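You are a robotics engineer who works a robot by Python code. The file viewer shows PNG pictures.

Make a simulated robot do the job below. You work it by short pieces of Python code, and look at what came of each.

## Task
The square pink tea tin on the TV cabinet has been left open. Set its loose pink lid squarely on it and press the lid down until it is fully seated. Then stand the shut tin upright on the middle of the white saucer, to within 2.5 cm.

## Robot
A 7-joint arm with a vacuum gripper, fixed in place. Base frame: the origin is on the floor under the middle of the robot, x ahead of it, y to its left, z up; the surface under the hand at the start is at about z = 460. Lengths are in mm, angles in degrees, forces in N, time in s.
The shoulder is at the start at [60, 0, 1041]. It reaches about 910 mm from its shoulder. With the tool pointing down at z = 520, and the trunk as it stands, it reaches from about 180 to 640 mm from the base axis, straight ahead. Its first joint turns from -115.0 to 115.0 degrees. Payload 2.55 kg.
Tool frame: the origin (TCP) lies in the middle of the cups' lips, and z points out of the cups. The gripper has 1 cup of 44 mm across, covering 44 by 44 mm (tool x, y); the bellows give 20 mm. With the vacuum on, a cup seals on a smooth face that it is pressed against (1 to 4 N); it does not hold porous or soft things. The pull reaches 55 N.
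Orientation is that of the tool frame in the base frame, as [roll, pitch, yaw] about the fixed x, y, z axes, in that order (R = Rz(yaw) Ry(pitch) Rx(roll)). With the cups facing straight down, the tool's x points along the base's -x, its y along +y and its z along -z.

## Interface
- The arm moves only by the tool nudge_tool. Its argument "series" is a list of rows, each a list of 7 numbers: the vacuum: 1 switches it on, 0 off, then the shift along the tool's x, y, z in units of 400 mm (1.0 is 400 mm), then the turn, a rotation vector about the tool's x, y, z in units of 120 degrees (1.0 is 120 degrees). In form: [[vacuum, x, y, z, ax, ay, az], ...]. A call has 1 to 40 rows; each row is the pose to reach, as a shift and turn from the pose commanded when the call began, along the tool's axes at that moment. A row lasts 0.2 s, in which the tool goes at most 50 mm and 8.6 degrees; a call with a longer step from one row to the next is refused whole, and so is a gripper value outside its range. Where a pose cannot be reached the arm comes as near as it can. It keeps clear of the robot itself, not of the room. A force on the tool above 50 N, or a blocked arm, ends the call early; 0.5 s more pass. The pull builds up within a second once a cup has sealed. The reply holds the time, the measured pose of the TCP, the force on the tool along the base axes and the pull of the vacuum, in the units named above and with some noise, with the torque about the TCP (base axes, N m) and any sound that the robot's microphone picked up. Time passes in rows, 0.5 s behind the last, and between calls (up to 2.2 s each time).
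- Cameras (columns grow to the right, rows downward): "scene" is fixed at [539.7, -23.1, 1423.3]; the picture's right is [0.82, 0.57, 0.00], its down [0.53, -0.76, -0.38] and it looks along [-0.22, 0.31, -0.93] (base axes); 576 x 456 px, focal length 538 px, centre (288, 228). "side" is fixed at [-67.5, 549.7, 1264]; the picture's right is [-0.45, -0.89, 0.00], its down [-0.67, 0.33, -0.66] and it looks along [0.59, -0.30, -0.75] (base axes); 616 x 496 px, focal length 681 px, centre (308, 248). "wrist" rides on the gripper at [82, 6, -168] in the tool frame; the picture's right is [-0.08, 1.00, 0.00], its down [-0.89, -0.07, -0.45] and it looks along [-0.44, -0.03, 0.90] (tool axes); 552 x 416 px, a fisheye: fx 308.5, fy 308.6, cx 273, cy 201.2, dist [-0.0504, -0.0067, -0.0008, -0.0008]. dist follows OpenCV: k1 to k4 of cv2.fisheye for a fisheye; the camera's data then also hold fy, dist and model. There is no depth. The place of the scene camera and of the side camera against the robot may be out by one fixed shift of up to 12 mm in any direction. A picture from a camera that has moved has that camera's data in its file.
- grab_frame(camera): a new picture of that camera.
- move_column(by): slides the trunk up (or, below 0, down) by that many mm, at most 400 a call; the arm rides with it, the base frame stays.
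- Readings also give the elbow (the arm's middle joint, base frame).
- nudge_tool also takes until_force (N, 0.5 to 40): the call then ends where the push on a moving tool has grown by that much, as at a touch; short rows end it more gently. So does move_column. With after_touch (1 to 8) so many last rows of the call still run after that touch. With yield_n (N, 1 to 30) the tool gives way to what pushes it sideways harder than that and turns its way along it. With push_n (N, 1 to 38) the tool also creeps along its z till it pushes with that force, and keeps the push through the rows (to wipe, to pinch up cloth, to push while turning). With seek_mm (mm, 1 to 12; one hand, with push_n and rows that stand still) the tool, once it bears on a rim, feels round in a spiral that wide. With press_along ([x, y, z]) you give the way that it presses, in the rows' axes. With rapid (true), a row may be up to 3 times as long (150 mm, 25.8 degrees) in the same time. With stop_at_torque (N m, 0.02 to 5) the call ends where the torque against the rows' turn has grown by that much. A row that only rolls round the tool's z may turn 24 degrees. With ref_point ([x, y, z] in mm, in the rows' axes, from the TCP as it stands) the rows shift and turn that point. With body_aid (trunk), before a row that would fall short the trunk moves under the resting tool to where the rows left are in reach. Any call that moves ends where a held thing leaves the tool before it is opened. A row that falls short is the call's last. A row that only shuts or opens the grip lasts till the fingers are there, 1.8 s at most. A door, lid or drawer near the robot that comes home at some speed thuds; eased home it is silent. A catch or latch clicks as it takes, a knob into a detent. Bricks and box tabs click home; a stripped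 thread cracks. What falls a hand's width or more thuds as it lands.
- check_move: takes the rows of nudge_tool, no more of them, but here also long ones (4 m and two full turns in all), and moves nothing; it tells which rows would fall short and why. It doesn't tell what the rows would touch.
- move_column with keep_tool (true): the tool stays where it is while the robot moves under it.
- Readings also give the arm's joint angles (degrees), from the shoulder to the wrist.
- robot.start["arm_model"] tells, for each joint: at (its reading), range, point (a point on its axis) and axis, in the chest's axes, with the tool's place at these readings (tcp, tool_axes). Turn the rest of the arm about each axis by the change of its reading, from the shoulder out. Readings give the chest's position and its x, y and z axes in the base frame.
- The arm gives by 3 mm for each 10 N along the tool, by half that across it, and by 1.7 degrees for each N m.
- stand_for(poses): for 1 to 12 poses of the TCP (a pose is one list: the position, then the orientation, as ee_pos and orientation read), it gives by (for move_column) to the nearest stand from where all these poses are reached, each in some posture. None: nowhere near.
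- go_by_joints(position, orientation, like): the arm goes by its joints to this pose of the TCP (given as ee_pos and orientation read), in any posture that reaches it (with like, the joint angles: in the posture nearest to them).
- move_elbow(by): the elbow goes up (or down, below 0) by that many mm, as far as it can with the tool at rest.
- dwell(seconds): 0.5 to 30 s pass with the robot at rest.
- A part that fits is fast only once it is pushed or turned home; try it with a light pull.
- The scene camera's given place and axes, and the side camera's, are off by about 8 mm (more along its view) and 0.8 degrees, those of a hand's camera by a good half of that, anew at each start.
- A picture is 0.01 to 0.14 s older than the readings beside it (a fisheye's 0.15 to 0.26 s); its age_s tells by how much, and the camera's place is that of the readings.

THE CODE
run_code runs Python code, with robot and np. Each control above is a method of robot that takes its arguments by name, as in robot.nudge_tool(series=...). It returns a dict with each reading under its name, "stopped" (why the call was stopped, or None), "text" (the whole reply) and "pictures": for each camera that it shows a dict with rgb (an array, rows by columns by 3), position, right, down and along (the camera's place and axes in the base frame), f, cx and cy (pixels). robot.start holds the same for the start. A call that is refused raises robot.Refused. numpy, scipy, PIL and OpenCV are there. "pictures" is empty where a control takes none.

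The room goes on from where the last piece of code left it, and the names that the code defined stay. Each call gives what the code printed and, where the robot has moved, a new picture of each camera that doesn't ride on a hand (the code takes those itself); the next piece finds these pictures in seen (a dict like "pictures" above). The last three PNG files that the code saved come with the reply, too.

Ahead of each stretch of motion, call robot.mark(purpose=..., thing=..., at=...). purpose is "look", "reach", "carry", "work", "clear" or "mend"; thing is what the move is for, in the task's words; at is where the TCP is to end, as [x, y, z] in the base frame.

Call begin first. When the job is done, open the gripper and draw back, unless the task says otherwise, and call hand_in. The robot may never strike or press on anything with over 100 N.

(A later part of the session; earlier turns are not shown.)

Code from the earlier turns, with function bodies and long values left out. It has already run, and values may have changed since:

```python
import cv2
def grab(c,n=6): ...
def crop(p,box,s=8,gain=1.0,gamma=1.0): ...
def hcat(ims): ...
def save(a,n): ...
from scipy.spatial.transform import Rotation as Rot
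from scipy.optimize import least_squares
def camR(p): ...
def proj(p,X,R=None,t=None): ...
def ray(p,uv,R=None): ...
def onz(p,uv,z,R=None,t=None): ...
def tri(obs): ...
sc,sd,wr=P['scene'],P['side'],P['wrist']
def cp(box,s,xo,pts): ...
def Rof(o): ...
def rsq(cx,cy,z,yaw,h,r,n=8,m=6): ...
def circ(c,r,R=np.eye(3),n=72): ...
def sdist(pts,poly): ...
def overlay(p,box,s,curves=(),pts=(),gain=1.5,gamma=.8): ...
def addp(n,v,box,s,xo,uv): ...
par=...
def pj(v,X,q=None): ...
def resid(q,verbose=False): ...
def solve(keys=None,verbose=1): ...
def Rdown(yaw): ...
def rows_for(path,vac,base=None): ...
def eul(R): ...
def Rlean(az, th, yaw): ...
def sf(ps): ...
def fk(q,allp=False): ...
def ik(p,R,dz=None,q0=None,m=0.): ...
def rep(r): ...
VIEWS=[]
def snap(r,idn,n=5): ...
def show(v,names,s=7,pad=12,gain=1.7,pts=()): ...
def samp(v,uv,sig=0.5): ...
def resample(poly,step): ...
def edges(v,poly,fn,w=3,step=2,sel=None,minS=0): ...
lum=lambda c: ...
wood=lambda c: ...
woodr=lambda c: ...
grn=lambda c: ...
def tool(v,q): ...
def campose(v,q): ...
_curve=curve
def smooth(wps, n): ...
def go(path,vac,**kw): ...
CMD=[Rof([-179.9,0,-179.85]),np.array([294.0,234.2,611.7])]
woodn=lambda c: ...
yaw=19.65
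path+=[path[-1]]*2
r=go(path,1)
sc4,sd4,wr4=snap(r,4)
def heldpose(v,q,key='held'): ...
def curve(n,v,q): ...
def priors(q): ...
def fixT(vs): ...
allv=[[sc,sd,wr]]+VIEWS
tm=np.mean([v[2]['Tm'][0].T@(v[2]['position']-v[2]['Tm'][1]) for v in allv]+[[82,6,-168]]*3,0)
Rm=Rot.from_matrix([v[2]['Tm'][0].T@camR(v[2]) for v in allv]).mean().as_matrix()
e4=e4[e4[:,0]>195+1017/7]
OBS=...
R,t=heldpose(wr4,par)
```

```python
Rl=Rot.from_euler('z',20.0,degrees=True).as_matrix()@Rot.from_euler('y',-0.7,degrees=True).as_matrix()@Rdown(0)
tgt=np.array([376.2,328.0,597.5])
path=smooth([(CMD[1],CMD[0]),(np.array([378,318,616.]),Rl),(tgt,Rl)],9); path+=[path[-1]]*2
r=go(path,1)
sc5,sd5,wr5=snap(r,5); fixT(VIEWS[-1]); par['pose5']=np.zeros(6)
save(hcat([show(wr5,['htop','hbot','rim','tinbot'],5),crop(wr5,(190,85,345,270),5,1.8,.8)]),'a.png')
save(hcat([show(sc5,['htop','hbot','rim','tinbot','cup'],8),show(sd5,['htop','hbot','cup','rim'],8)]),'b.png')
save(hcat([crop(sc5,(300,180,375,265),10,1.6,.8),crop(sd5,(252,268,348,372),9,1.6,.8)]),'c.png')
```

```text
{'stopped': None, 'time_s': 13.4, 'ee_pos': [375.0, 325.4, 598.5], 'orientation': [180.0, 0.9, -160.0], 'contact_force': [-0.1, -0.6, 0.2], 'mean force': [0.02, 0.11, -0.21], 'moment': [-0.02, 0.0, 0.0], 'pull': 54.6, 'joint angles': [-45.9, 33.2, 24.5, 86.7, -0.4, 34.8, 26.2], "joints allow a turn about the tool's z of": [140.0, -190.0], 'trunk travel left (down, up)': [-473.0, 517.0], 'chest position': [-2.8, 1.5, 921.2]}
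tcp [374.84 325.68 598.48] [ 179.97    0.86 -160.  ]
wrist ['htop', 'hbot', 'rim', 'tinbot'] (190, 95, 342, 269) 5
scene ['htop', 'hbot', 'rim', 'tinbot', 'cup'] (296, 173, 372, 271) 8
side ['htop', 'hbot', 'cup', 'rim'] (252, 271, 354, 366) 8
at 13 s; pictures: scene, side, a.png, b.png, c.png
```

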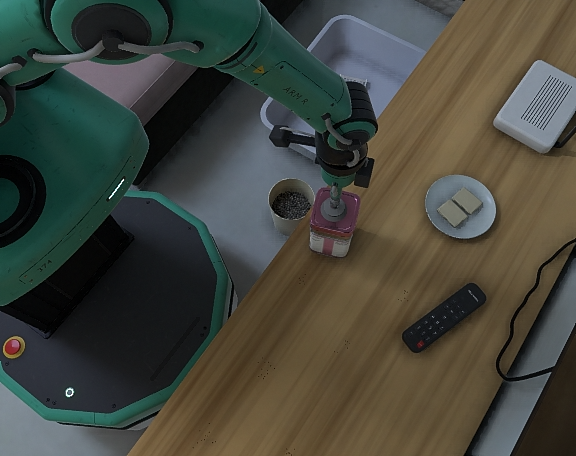

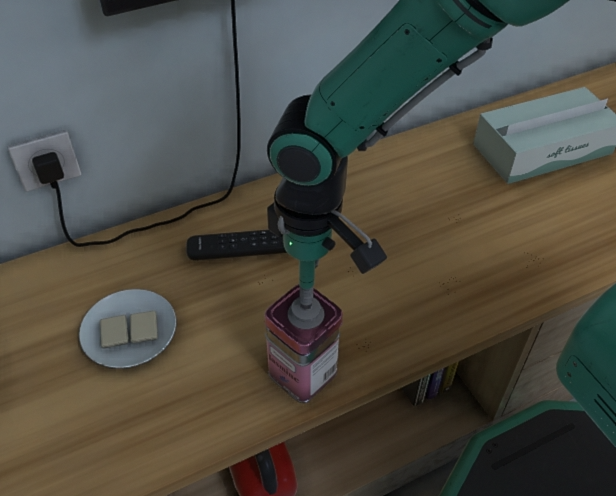

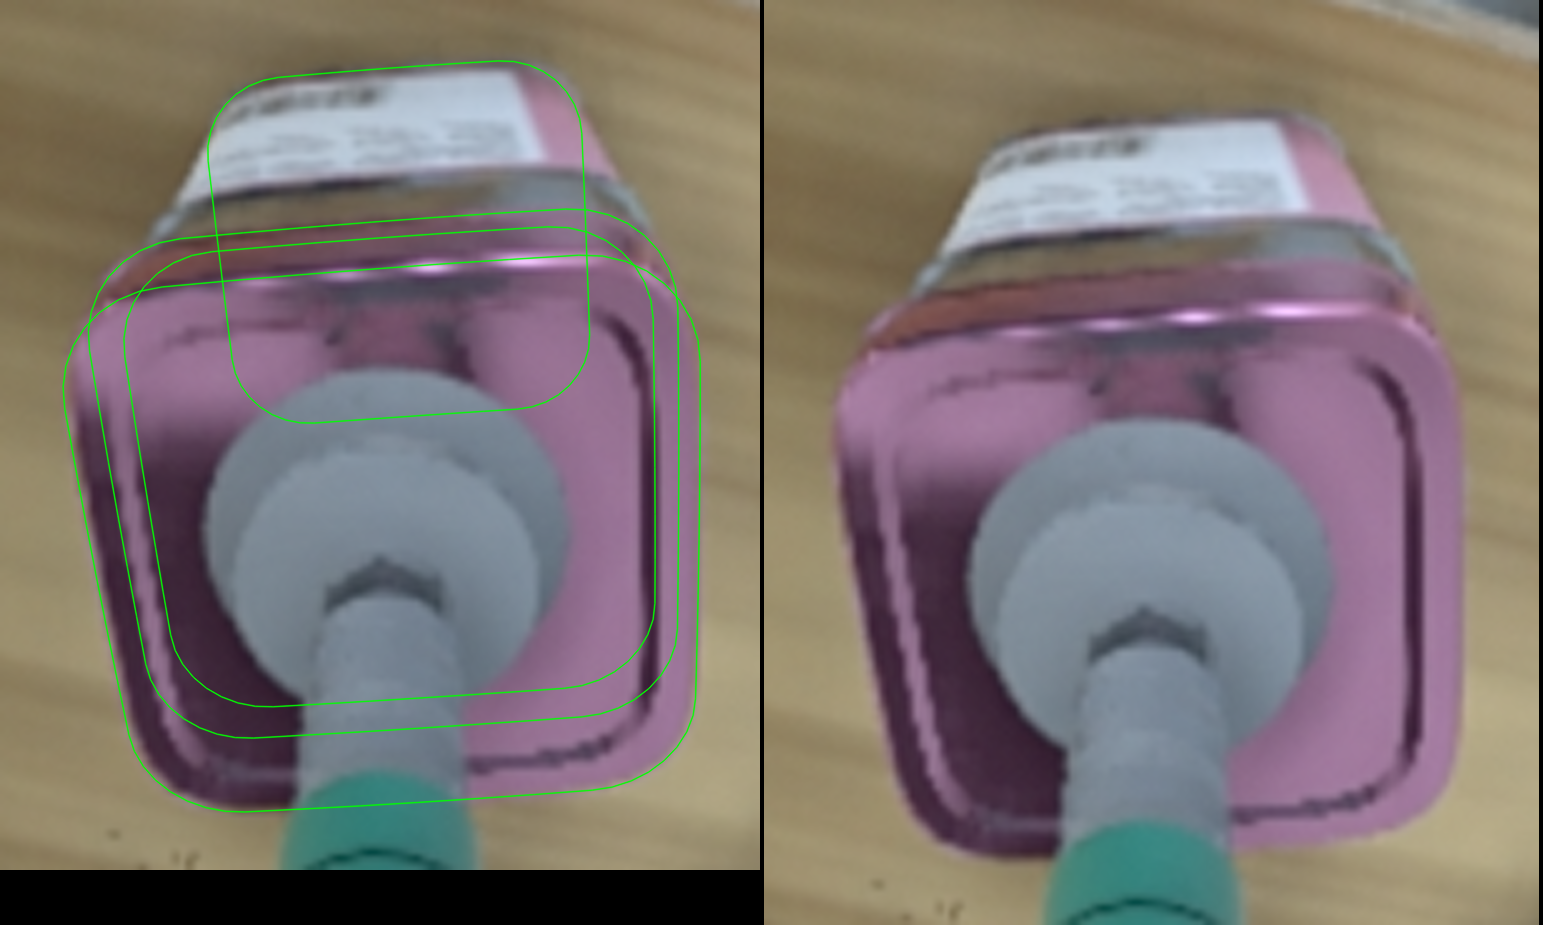

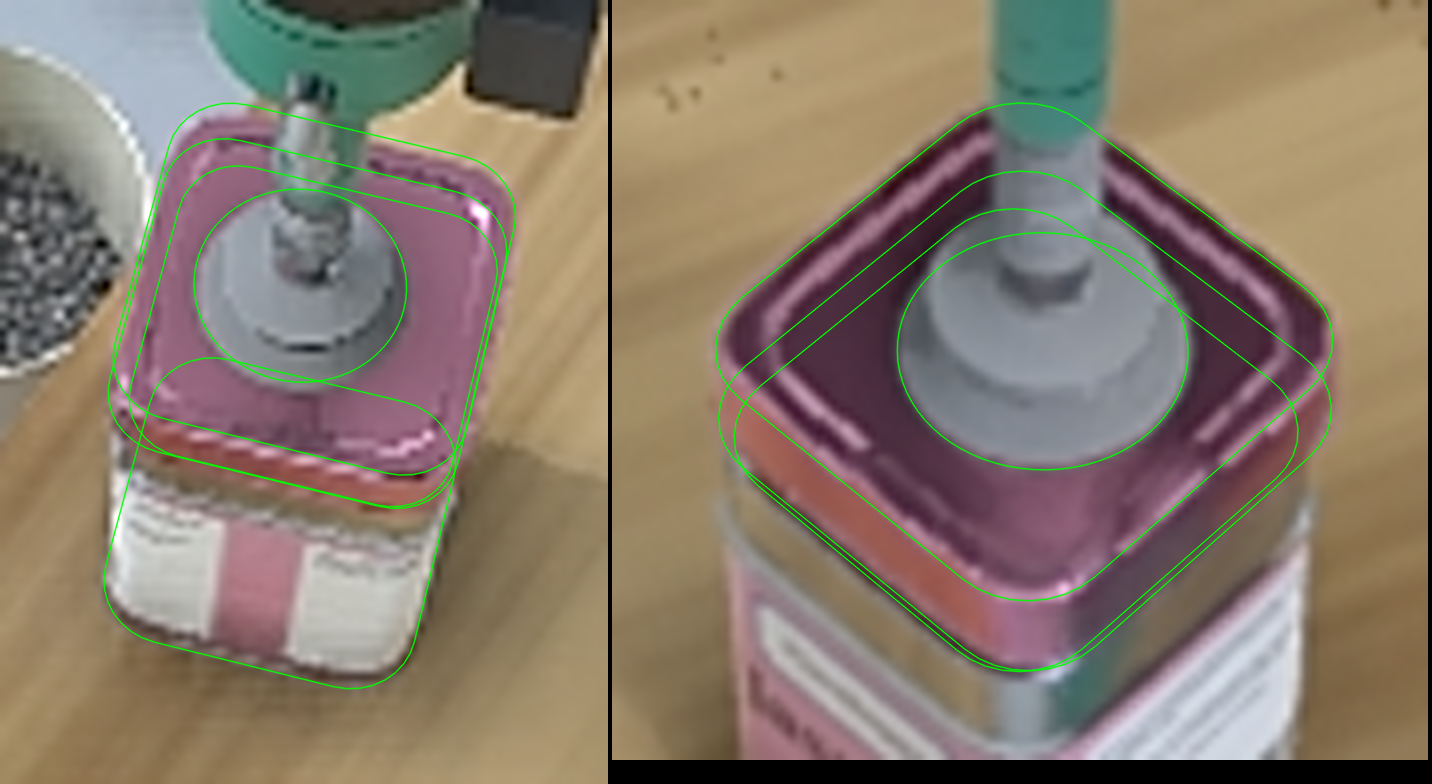

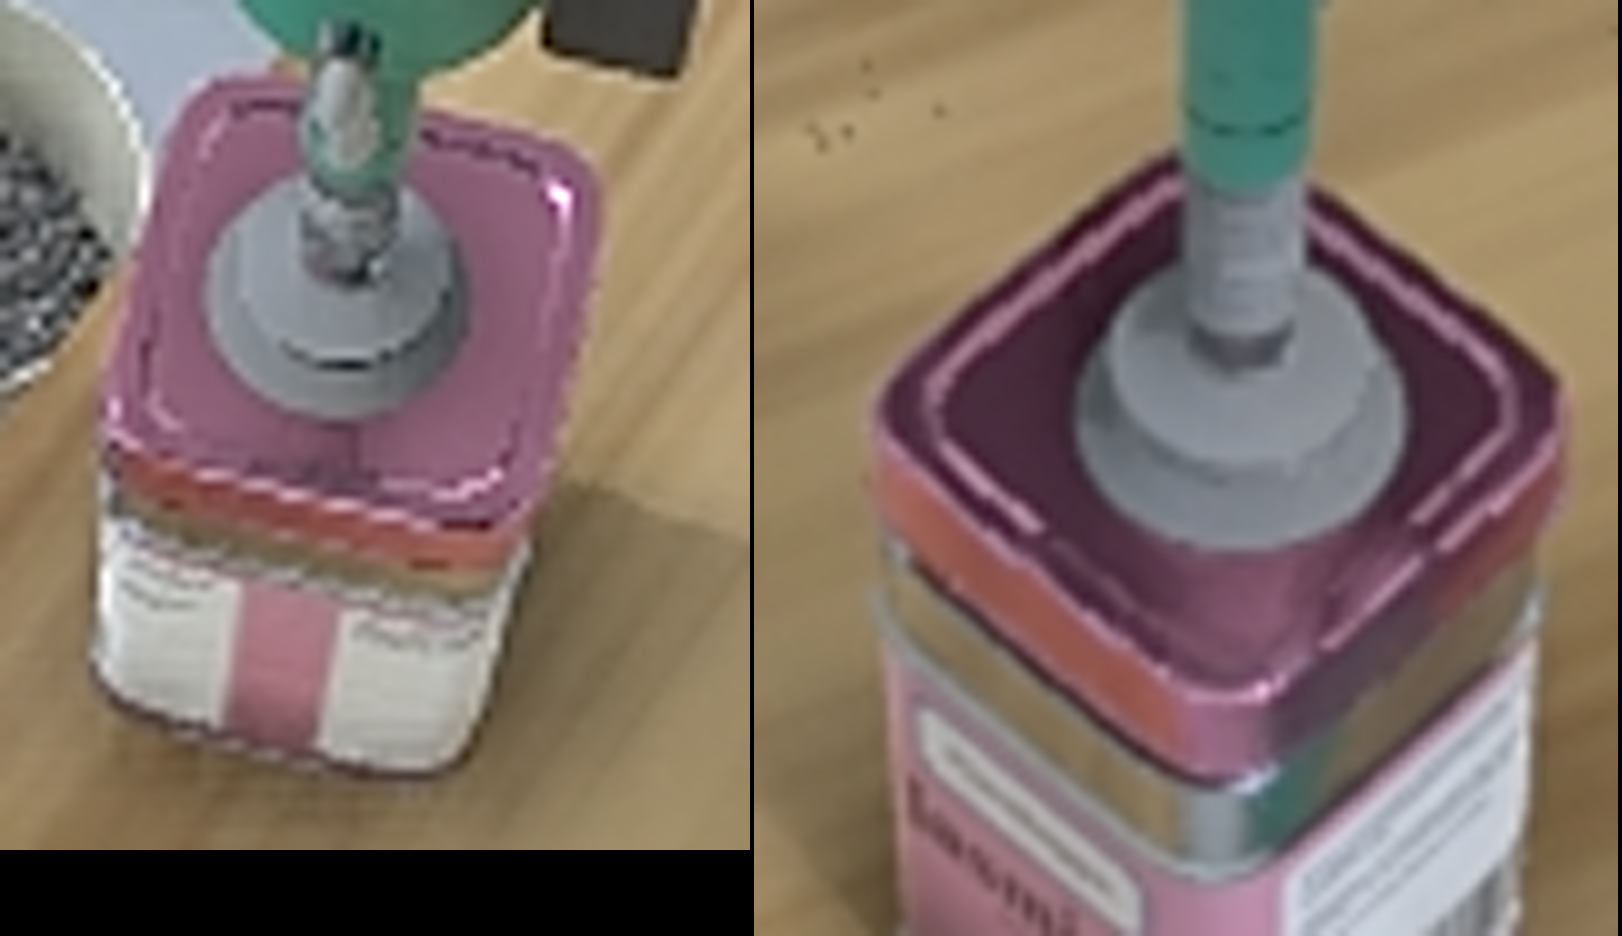

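```python
OBS+=[(sc5,'htop',cp((300,180),10,0,[(240,76),(190,100),(160,190),(130,300),(103,405),(135,458),(250,487),(370,513),(480,535),(535,505),(568,400),(590,290),(603,200),(565,145),(460,115)])),
(sc5,'hbot',cp((300,180),10,0,[(135,500),(250,533),(370,562),(470,578)])),
(sc5,'cup',cp((300,180),10,0,[(205,295),(225,360),(275,405),(335,421),(405,402),(452,355),(470,295),(450,230),(235,220)])),
(sd5,'htop',cp((252,268),9,754,[(1170,148),(1080,222),(980,305),(900,370),(875,420),(920,482),(1020,560),(1120,640),(1190,695),(1260,695),(1340,635),(1440,550),(1530,468),(1565,405),(1525,342),(1430,265),(1330,188)])),
(sd5,'hbot',cp((252,268),9,754,[(878,515),(930,572),(1030,652),(1130,735),(1190,775),(1235,785),(1300,750),(1400,667),(1500,578),(1555,520)])),
(sd5,'cup',cp((252,268),9,754,[(1075,420),(1100,485),(1165,535),(1245,552),(1325,532),(1385,482),(1408,415)])),
(wr5,'tinbot',cp((190,85),5,764,[(1010,132),(1100,118),(1200,112),(1280,108),(1325,125)]))]
for v,n,p in list(OBS):
    if v is wr4 and n in('cup',): pass
solve(verbose=0)
for v,n,p in OBS[-7:]:
    e=sdist(p,pj(v,curve(n,v,par))); print(v['name'],n,e)
print(tool(wr5,par)[1],CMD[1]); R,t=heldpose(wr5,par); print('lid now',t,np.array(eul(R)),'skirt',t-R[:,2]*18,'tin',par['tin'])
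```

```text
scene [-3.76 -5.07  7.65  0.14 -0.33  0.61] +- [3.42 3.66 4.03 0.12 0.14 0.13]
side [ 0.74 -5.97 -2.14  0.29  0.17 -0.17] +- [3.19 3.79 3.91 0.11 0.1  0.12]
wrist [ 3.02 -2.46  0.62 -0.11  0.15  0.08] +- [0.33 0.36 0.47 0.11 0.1  0.13]
common [-3.45  0.12  3.41] +- [3.51 3.21 3.91]
tin [378.41 328.48 573.74  19.47  35.13  13.37] +- [0.43 0.36 0.51 0.26 0.09 0.36]
lid [419.51  50.93 479.11  -0.03  37.39  13.64] +- [0.49 0.47 0.66 0.24 0.09 0.25]
table [460.98] +- [0.68]
saucer [550.09 520.89 474.72  68.14] +- [1.03 0.85 1.13 0.2 ]
tinb [2.33] +- [0.25]
red [616.31 243.85 480.24] +- [1.09 0.86 1.48]
logo [651.51 373.69 478.21] +- [1.23 0.97 1.55]
b1 [536.55 563.69 470.03] +- [1.33 1.1  1.71]
b2 [582.03 552.76 472.38] +- [1.37 1.11 1.65]
b3 [516.22 489.69 471.49] +- [1.19 0.93 1.58]
b4 [561.32 477.42 472.  ] +- [1.23 0.96 1.57]
led [  84.23 -193.76  257.47] +- [1.76 1.99 3.78]
pose0 [-0.35 -0.26  0.03 -0.01  0.13 -0.07] +- [0.35 0.34 0.39 0.07 0.08 0.07]
pose1 [-0.33  0.26  0.92  0.01  0.02 -0.11] +- [0.31 0.31 0.4  0.07 0.08 0.08]
pose2 [ 0.37  0.61  0.74  0.1  -0.08  0.11] +- [0.45 0.45 0.54 0.1  0.1  0.08]
pose3 [-0. -0. -0. -0.  0.  0.] +- [0.5 0.5 0.5 0.1 0.1 0.1]
pose4 [-0.27  0.12 -0.96 -0.1  -0.04  0.03] +- [0.29 0.29 0.38 0.1  0.1  0.09]
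held [ 3.21  0.69  0.73  0.02  1.18 -0.27] +- [0.14 0.11 0.29 0.3  0.28 0.24]
pose5 [ 0.74 -0.82 -0.85  0.05 -0.04  0.03] +- [0.39 0.34 0.44 0.1  0.09 0.1 ]
scene htop [-0.36 -0.23 -0.39 -0.36  0.22  0.53  0.06 -0.22 -0.04  0.18  0.41  0.04 -0.2   0.15  0.33]
scene hbot [0.22 0.3  0.29 0.07]
scene cup [-0.01 -0.03  0.09  0.18 -0.15 -0.36  0.    0.41  0.02]
side htop [ 0.2  -0.41 -0.63 -0.56  0.02 -0.34 -0.57 -0.62  0.16  0.12 -0.25 -0.02 -0.27 -0.25 -0.18  0.4   0.65]
side hbot [ 0.31  0.13  0.    0.13  0.23  0.79 -0.17  0.31  0.29 -0.04]
side cup [ 0.43  0.13 -0.02  0.05 -0.17 -0.1   0.34]
wrist tinbot [ 0.84  0.12 -0.15 -0.12  0.04]
[375.58 324.86 597.62] [376.2 328.  597.5]
lid now [378.37 326.61 596.95] [ 0.08  0.27 19.77] skirt [378.28 326.61 578.95] tin [378.41 328.48 573.74  19.47  35.13  13.37]
at 13 s; pictures: none, as the robot has not moved
```

```python
robot.mark(purpose='carry',thing='pink lid',at=[376,327,585])
p0=CMD[1].copy(); Rl=Rot.from_euler('z',19.8,degrees=True).as_matrix()@Rot.from_euler('y',-0.7,degrees=True).as_matrix()@Rdown(0)
path=[(p0+[0.05,1.0,-0.7],Rl),(p0+[0.1,1.7,-1.6],Rl)]+[(p0+[0.1,1.8,-z],Rl) for z in np.arange(2.8,19,1.3)]
r=go(path,1,until_force=3.0)
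sc6,sd6,wr6=snap(r,6); fixT(VIEWS[-1]); par['pose6']=np.zeros(6)
save(hcat([show(wr6,['htop','hbot','tinbot','cup'],5),crop(wr6,(190,85,345,270),5,1.8,.8)]),'a.png')
save(hcat([show(sc6,['htop','hbot','tinbot','cup'],8),show(sd6,['htop','hbot','cup','tinbot'],6)]),'b.png')
save(hcat([crop(sc6,(300,180,375,265),10,1.6,.8),crop(sd6,(252,268,348,372),9,1.6,.8)]),'c.png')
```

```text
{'stopped': None, 'time_s': 16.7, 'ee_pos': [377.9, 326.8, 579.7], 'orientation': [179.9, 0.8, -160.6], 'contact_force': [-0.4, 0.8, -0.2], 'moment': [0.01, -0.02, -0.04], 'pull': 54.8, 'joint angles': [-46.0, 35.9, 25.0, 85.0, -0.4, 33.3, 26.8], "joints allow a turn about the tool's z of": [140.0, -190.0], 'trunk travel left (down, up)': [-473.0, 517.0], 'chest position': [-2.8, 1.5, 921.2]}
tcp [376.66 327.75 579.69] [ 179.93    0.78 -160.49]
wrist ['htop', 'hbot', 'tinbot', 'cup'] (190, 95, 341, 269) 5
scene ['htop', 'hbot', 'tinbot', 'cup'] (297, 178, 372, 271) 8
side ['htop', 'hbot', 'cup', 'tinbot'] (251, 280, 351, 414) 6
at 17 s; pictures: scene, side, a.png, b.png, c.png
```

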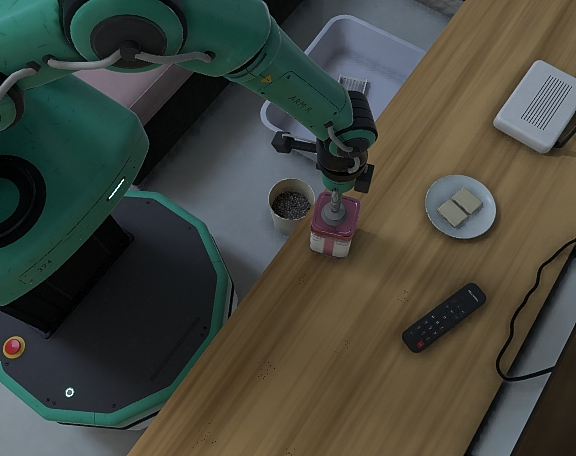

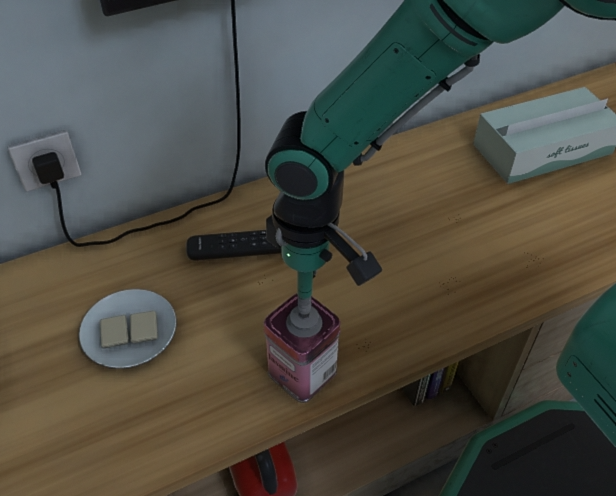

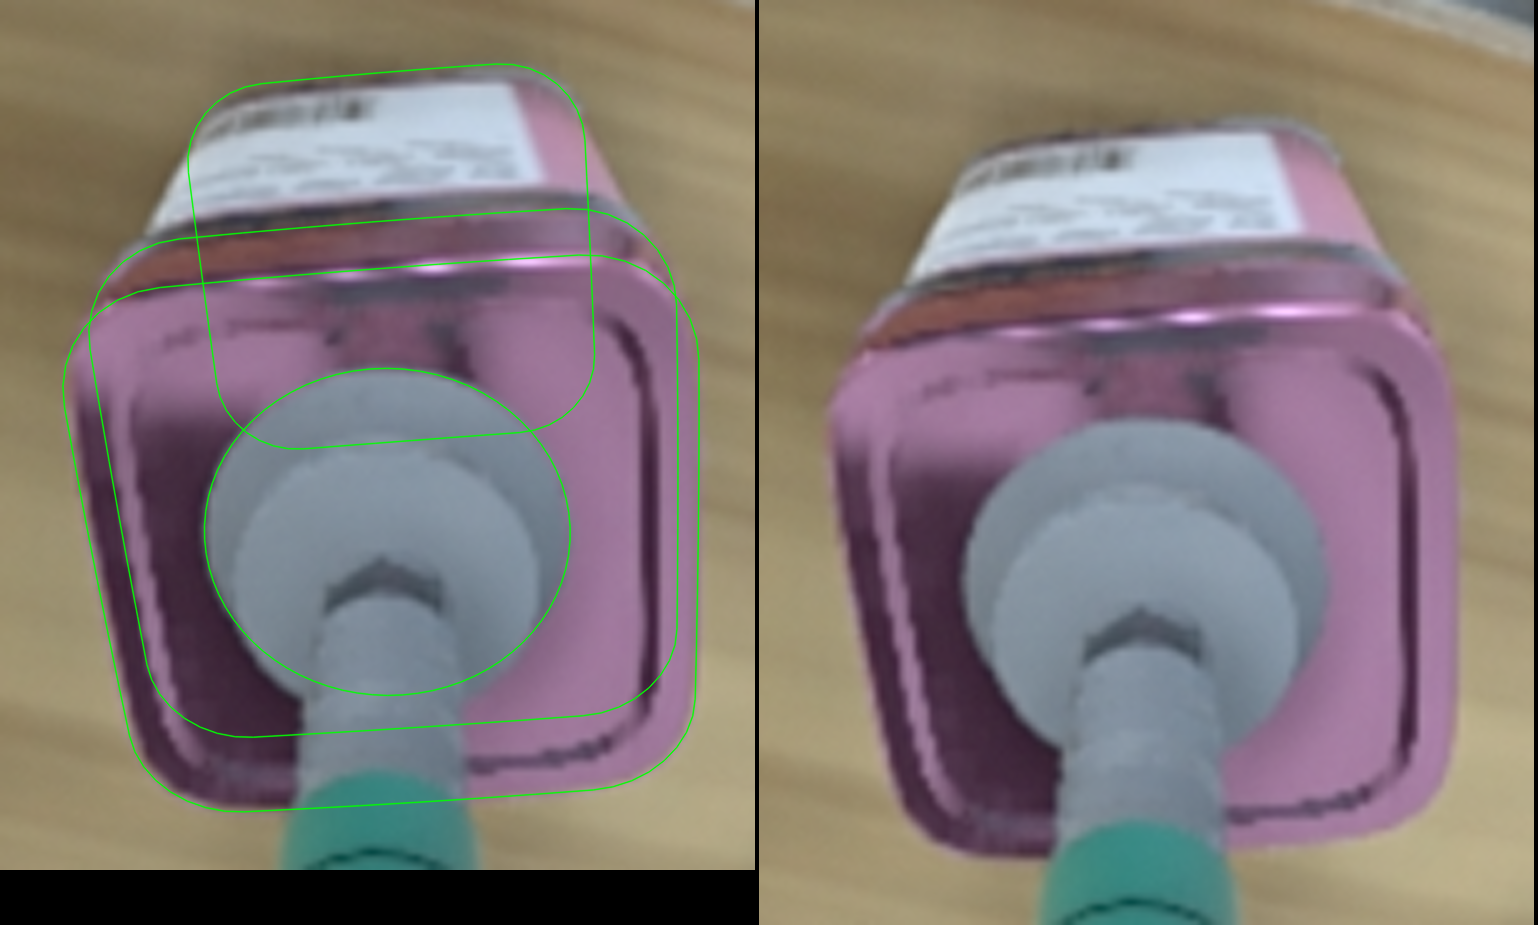

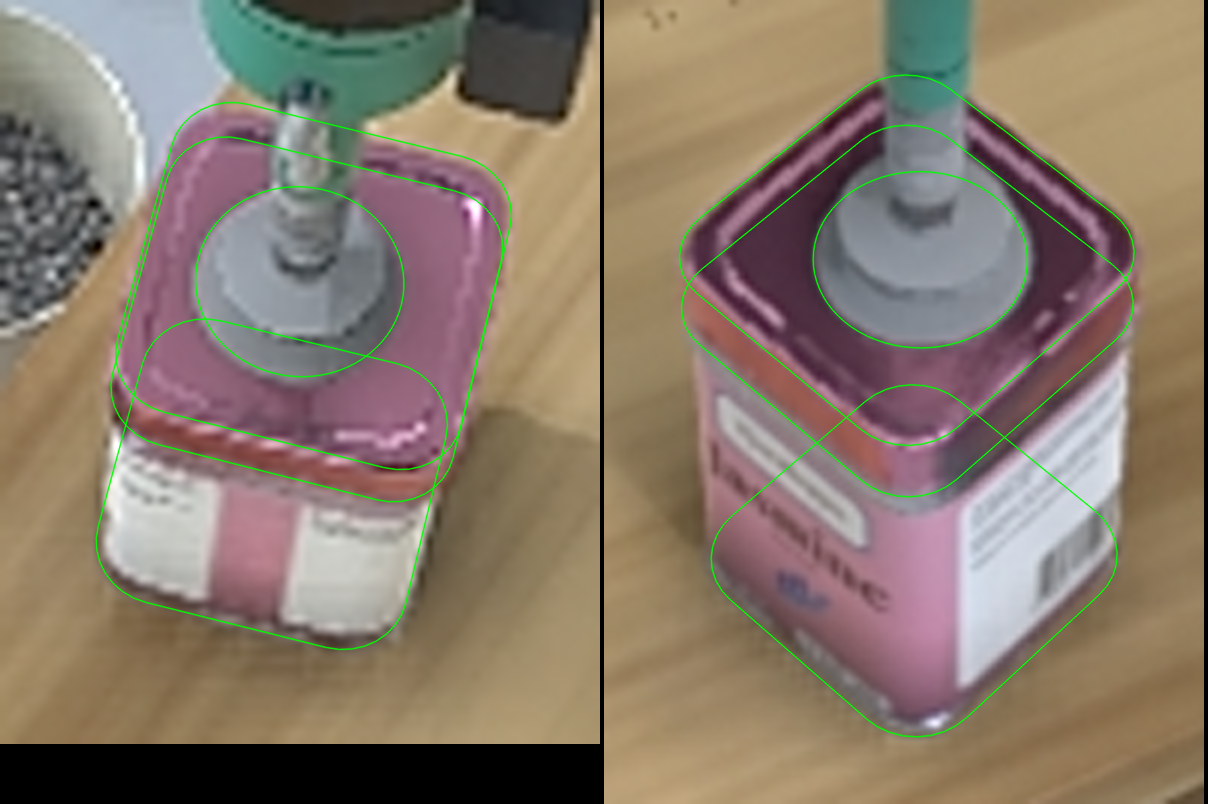

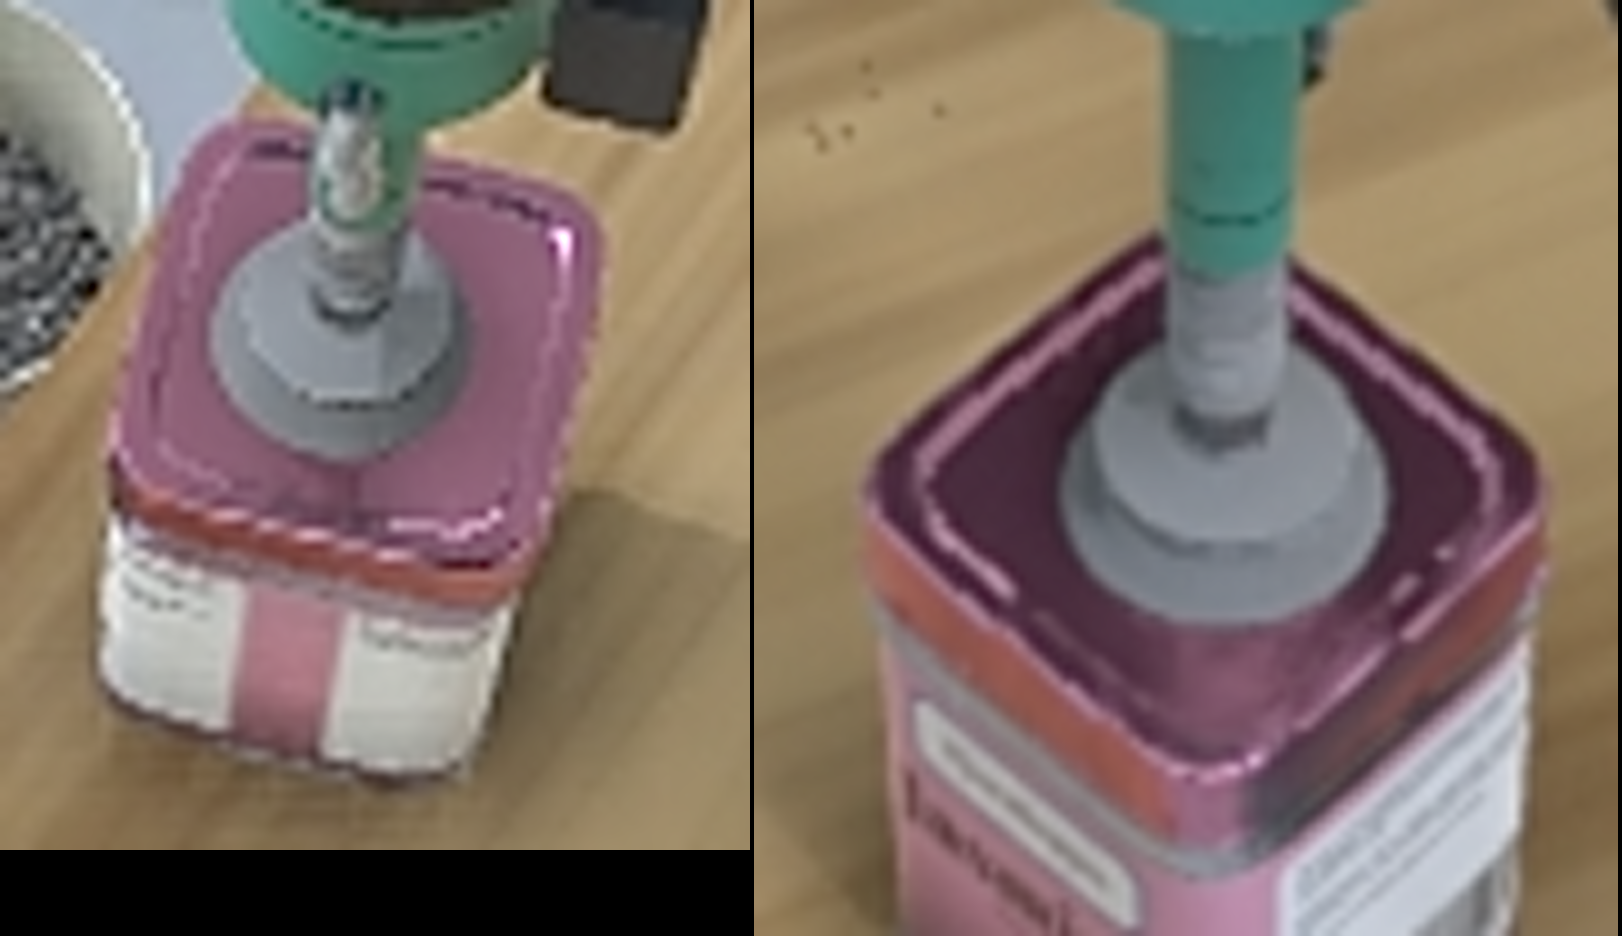

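```python
robot.mark(purpose='work',thing='pink lid',at=[376,327,562])
p0=CMD[1].copy(); Rl=Rot.from_euler('z',19.8,degrees=True).as_matrix()@Rot.from_euler('y',-0.4,degrees=True).as_matrix()@Rdown(0)
path=[(p0+[-0.3,-0.3,-z],Rl) for z in np.arange(1.5,36,1.6)]
r=go(path,1,until_force=28.0)
sc7,sd7,wr7=snap(r,7); fixT(VIEWS[-1]); par['pose7']=np.zeros(6)
save(hcat([crop(wr6,(180,85,355,290),4,1.8,.8),crop(wr7,(180,85,355,290),4,1.8,.8)]),'a.png')
save(hcat([crop(sc7,(300,180,375,265),10,1.6,.8),crop(sd7,(252,268,348,372),9,1.6,.8)]),'c.png')
```

```text
TEXT time_s: 20.1
ee_pos: [376.5, 328.9, 571.6]
orientation: [-180.0, 0.5, -160.6]
contact_force: [1.8, 0.3, 1.3]
moment: [0.01, -0.01, 0.01]
pull: 54.7
joint angles: [-46.0, 37.3, 25.2, 84.0, -0.4, 33.2, 26.9]
elbow: [233.9, 181.4, 1086.9]
joints allow a turn about the tool's z of: [140.0, -190.0]
trunk travel left (down, up): [-474.0, 516.0]
chest position: [-2.6, 1.5, 920.9]
chest axes: [[1.0, 0.0001, 0.0021], [-0.0001, 1.0, 0.0], [-0.0021, 0.0, 1.0]]
heard: snap
stopped in row 15: the force on the tool changed by as much as was asked; the commanded pose now lies on the row's line, as far along as the tool got
{'stopped': "stopped in row 15: the force on the tool changed by as much as was asked; the commanded pose now lies on the row's line, as far along as the tool got", 'time_s': 20.1, 'ee_pos': [376.5, 328.9, 571.6], 'orientation': [-180.0, 0.5, -160.6], 'contact_force': [1.8, 0.3, 1.3], 'moment': [0.01, -0.01, 0.01], 'pull': 54.7, 'joint angles': [-46.0, 37.3, 25.2, 84.0, -0.4, 33.2, 26.9], "joints allow a turn about the tool's z of": [140.0, -190.0], 'trunk travel left (down, up)': [-474.0, 516.0], 'chest position': [-2.6, 1.5, 920.9], 'heard': 'snap', 'stopped in row 15': "the force on the tool changed by as much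 as was asked; the commanded pose now lies on the row's line, as far along as the tool got"}
tcp [376.32 328.96 571.46] [ 179.99    0.47 -160.56]
at 20 s; pictures: scene, side, a.png, c.png
```

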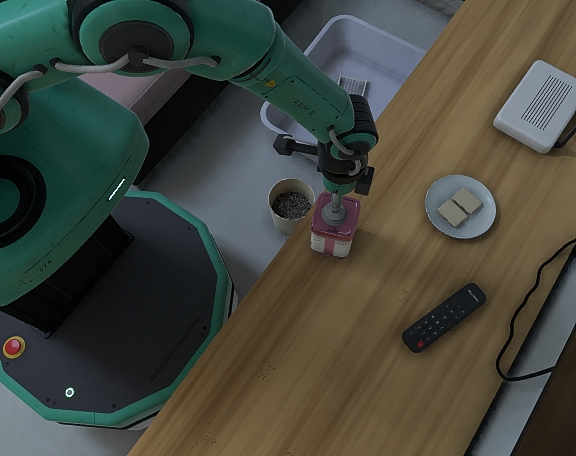

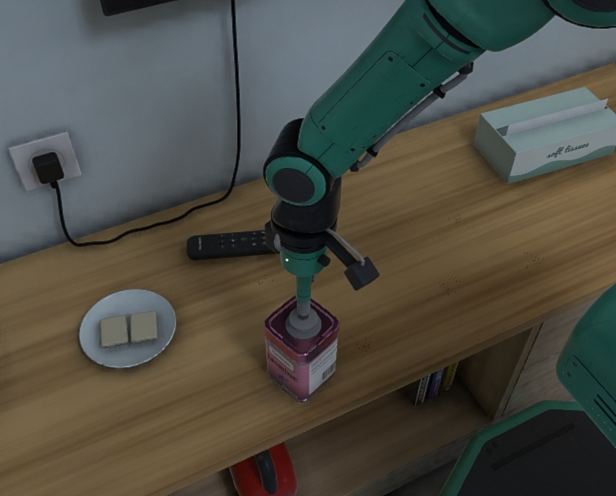

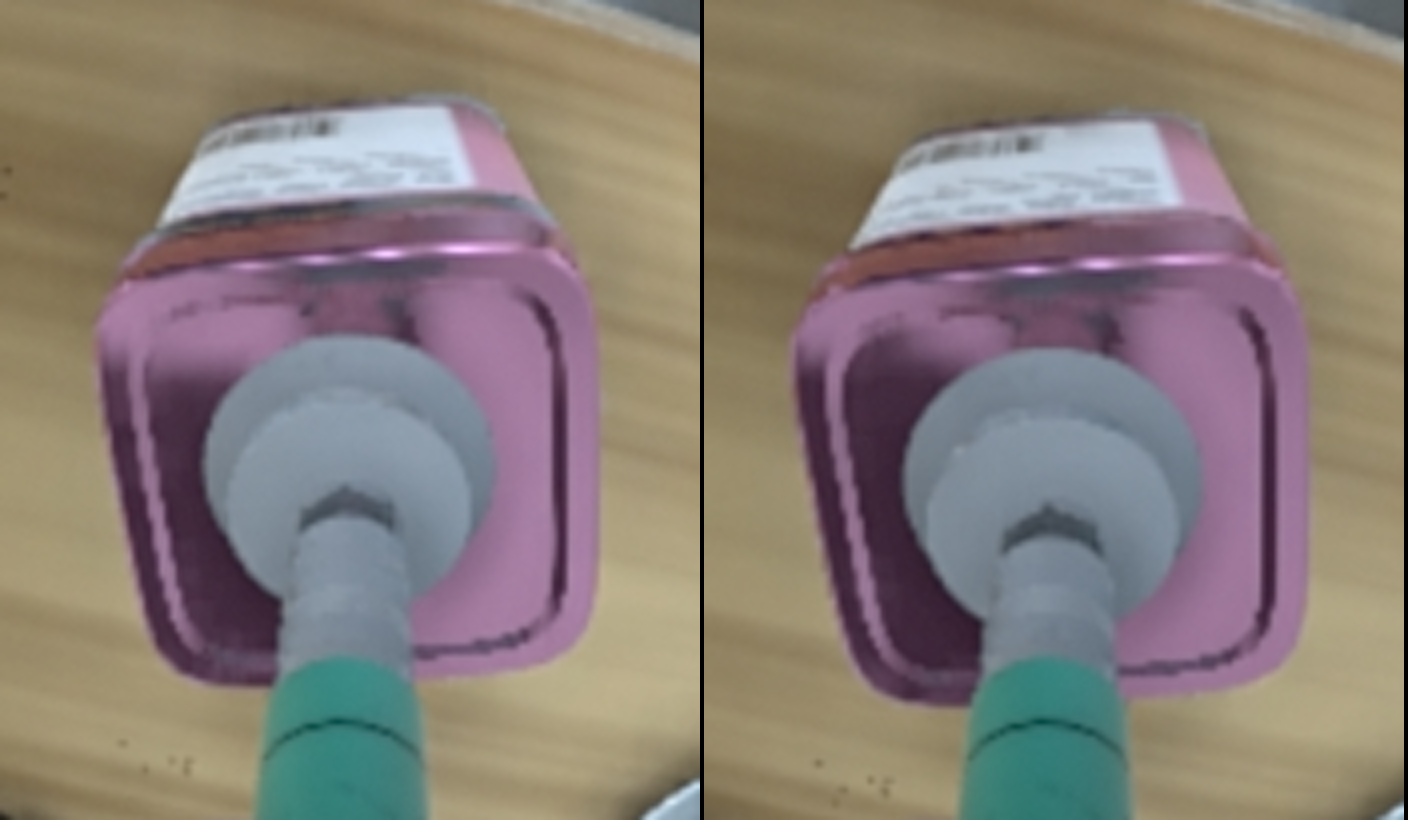

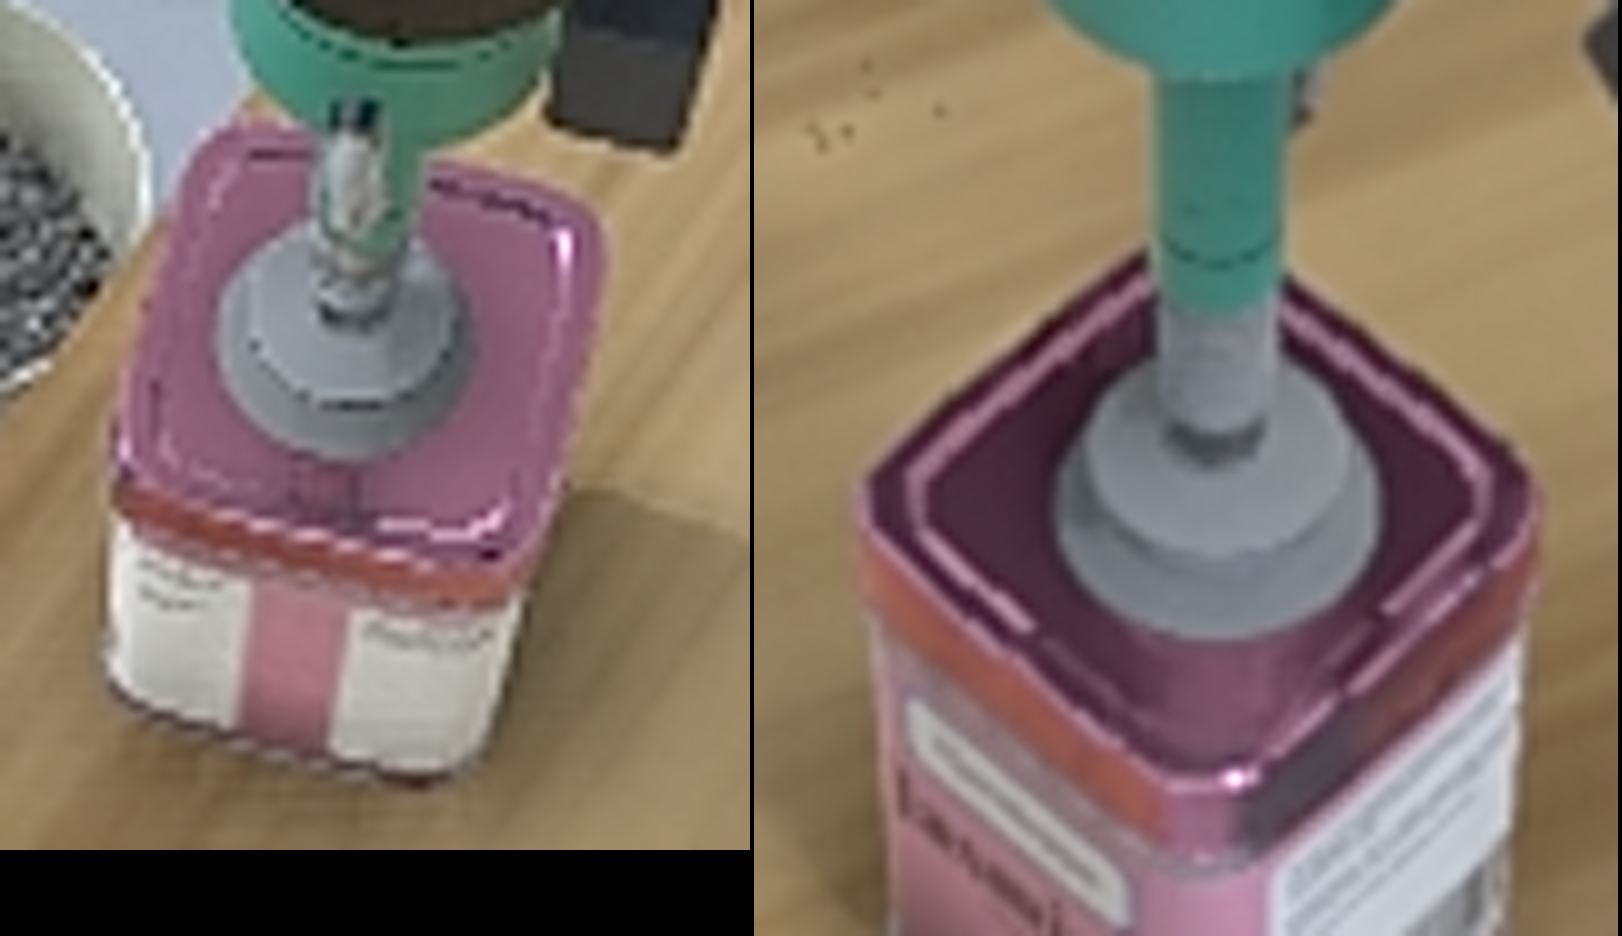

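```python
def fitbox(obs,x0,H=None,verbose=True):
    # obs: (view,name,pts); x: lid-top centre and rotation of the shut tin
    l=par['lid'];t=par['tin']
    def crv(n,x):
        R=Rot.from_rotvec(np.radians(x[3:6])).as_matrix()
        c={'top':lambda:rsq(0,0,0,0,l[4],l[5]),'skirt':lambda:rsq(0,0,par['table'][0]-l[2],0,l[4]+.3,l[5]),'bot':lambda:rsq(0,0,-(x[6] if H is None else H)+1,0,t[4]+par['tinb'][0],t[5]+par['tinb'][0])}[n]()
        return c@R.T+x[:3]
    def f(x): return np.concatenate([sdist(p,pj(v,crv(n,x))) for v,n,p in obs]+[[1e-2*(x[6]-115)]])
    s=least_squares(f,np.array(x0,float),loss='soft_l1')
    R=Rot.from_rotvec(np.radians(s.x[3:6])).as_matrix()
    if verbose: print('top',s.x[:3],'eul',np.array(eul(R)),'tilt %.2f'%np.degrees(np.arccos(R[2,2])),'H %.1f'%s.x[6],'bottom',s.x[:3]-R[:,2]*(s.x[6] if H is None else H),'rms %.2f'%np.sqrt((s.fun**2).mean()))
    return s.x,crv
o7=[(sc7,'top',cp((300,180),10,0,[(245,122),(195,145),(165,230),(138,335),(113,445),(145,495),(250,520),(370,548),(480,568),(535,538),(568,435),(592,335),(608,240),(570,185),(460,155)])),
(sc7,'skirt',cp((300,180),10,0,[(140,530),(250,562),(370,592),(470,609)])),
(sc7,'bot',cp((300,180),10,0,[(105,680),(150,722),(270,752),(400,785),(460,772)])),
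(sd7,'top',cp((252,268),9,754,[(1140,252),(1060,318),(970,392),(890,458),(858,510),(900,570),(1000,648),(1100,728),(1165,778),(1240,780),(1320,720),(1420,635),(1505,560),(1538,500),(1500,435),(1400,355),(1300,277)])),
(sd7,'skirt',cp((252,268),9,754,[(865,598),(910,645),(1010,728),(1110,808),(1170,852),(1215,860),(1280,828),(1380,745),(1480,660),(1525,612)]))]
x7,crv=fitbox(o7,[379,330,576,0,0,19.5,115])
save(hcat([overlay(sc7,(298,180,375,268),8,[pj(sc7,crv(n,x7)) for n in('top','skirt','bot')]),overlay(sd7,(252,285,350,410),7,[pj(sd7,crv(n,x7)) for n in('top','skirt','bot')])]),'a.png')
S=np.array([549.6,520.9,471.5]); az=np.degrees(np.arctan2(S[1],S[0]-58)); u=np.array([np.cos(np.radians(az)),np.sin(np.radians(az)),0]); vv=np.array([-u[1],u[0],0]); Z=np.array([0,0,1.])
CMD=[Rof([180,0.5,-160.3]),np.array([376.2,329.5,571.0])]
def tcp_at(th,short=0,dz=0):
    E=S-u*(37.4+short); c,s=np.cos(np.radians(th)),np.sin(np.radians(th))
    return E+u*(34.2*c-116*s)+Z*(34.2*s+116*c+dz)-vv*.7
for th,lean,short,dz in [(13,13,0,20),(13,13,0,-5),(14,14,0,20),(14,14,0,-5),(14,14,5,20),(15,15,0,20),(0,17,5,0),(0,18,5,0),(0,18,0,0),(0,19,0,0),(0,20,0,0),(0,19,5,30)]:
    print(th,lean,short,dz,robot.check_move(series=rows_for([(CMD[1]+Z*40,CMD[0]),(tcp_at(th,short,dz),Rlean(az,lean,az))],1))['text'][:150])
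```

```text
top [379.34 329.16 576.78] eul [ 0.92  0.04 19.92] tilt 0.92 H 116.7 bottom [378.63 330.89 460.04] rms 0.37
13 13 0 20 every row is in reach
13 13 0 -5 every row is in reach
14 14 0 20 every row is in reach
14 14 0 -5 every row is in reach
14 14 5 20 every row is in reach
15 15 0 20 every row is in reach
0 17 5 0 every row is in reach
0 18 5 0 every row is in reach
0 18 0 0 every row is in reach
0 19 0 0 every row is in reach
0 20 0 0 every row is in reach
0 19 5 30 every row is in reach
at 20 s; pictures: scene, side, a.png
```

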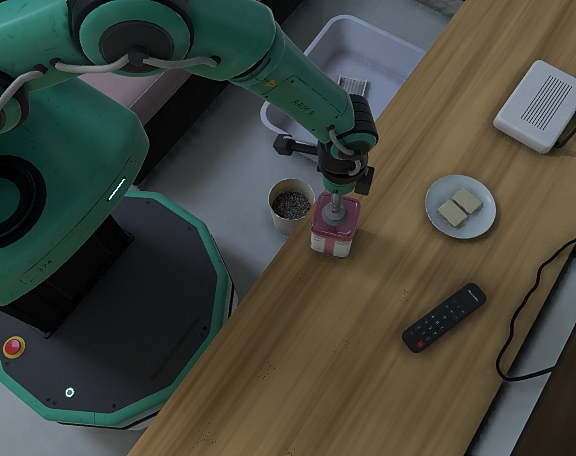

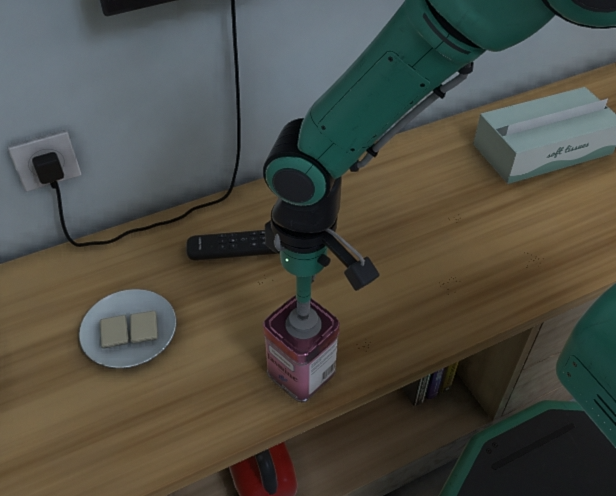

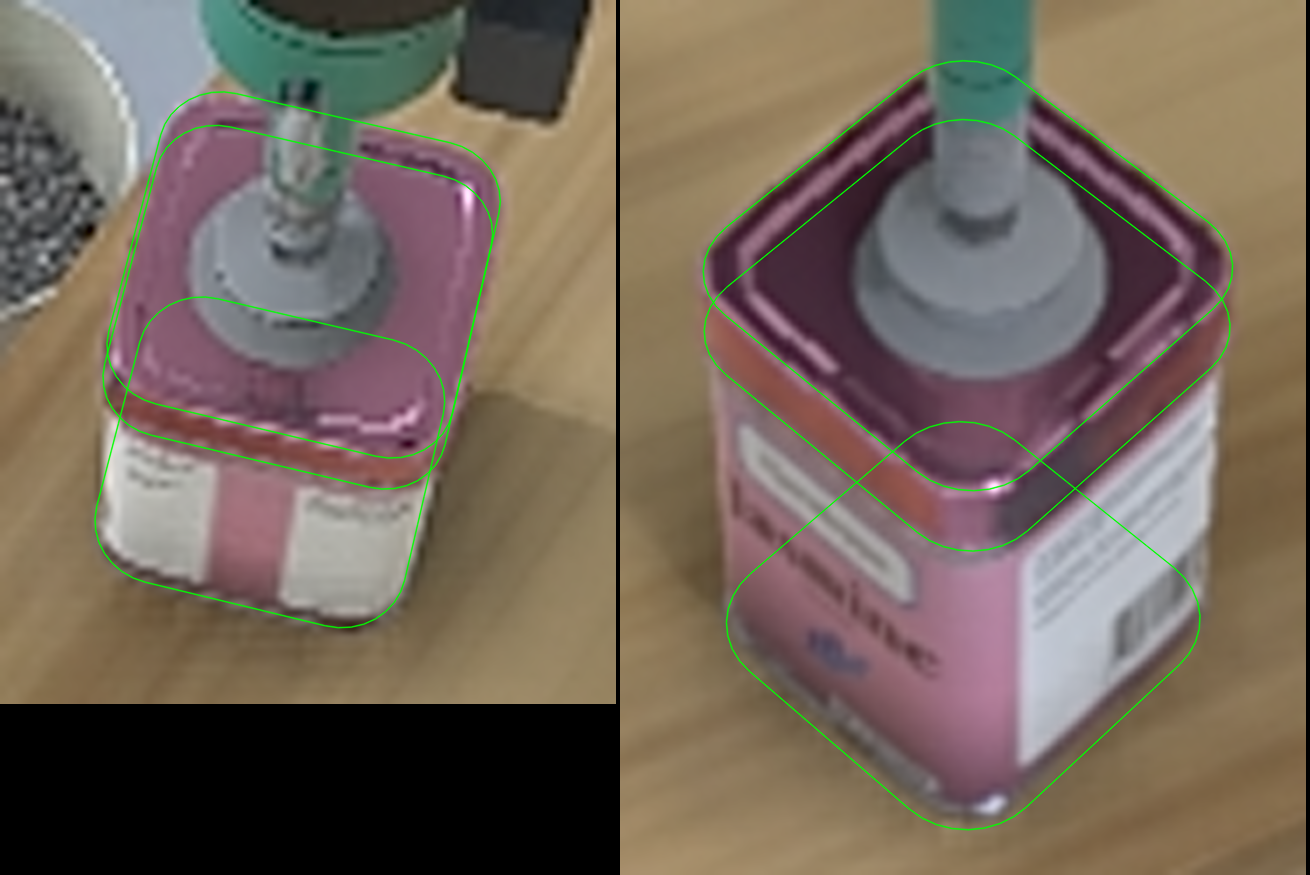

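```python
def face(v,c,yaw,k,z0=535,z1=585,s=6,R=np.eye(3),h=37.4):
    a=np.radians(yaw+90*k); n=np.array([np.cos(a),np.sin(a),0]); t=np.array([-n[1],n[0],0])
    ss,zz=np.meshgrid(np.arange(-36,36,1/s),np.arange(z1,z0,-1/s))
    X=np.array([c[0],c[1],0])+n*h+ss[...,None]*t+zz[...,None]*Z
    uv=pj(v,X.reshape(-1,3)).reshape(X.shape[:2]+(2,))
    im=(255*(np.clip(samp(v,uv,0.01)*1.6,0,255)/255)**.8).astype(np.uint8).copy()
    for z in range(int(z0),int(z1),5):
        y=int((z1-z)*s); cv2.line(im,(0,y),(8,y),(0,255,0)); cv2.putText(im,str(z),(10,y+4),0,.35,(0,255,0)); cv2.line(im,(im.shape[1]-8,y),(im.shape[1],y),(0,255,0))
    return im
rows=[]
for (a,b),c in [((sc,sd),par['tin']),((sc6,sd6),par['tin']),((sc7,sd7),[379.4,329.7])]:
    rows.append(hcat([face(b,c,19.6,1),face(b,c,19.6,2),face(a,c,19.6,3)]))
save(np.vstack(rows),'a.png')
```

```text
at 20 s; pictures: a.png
```

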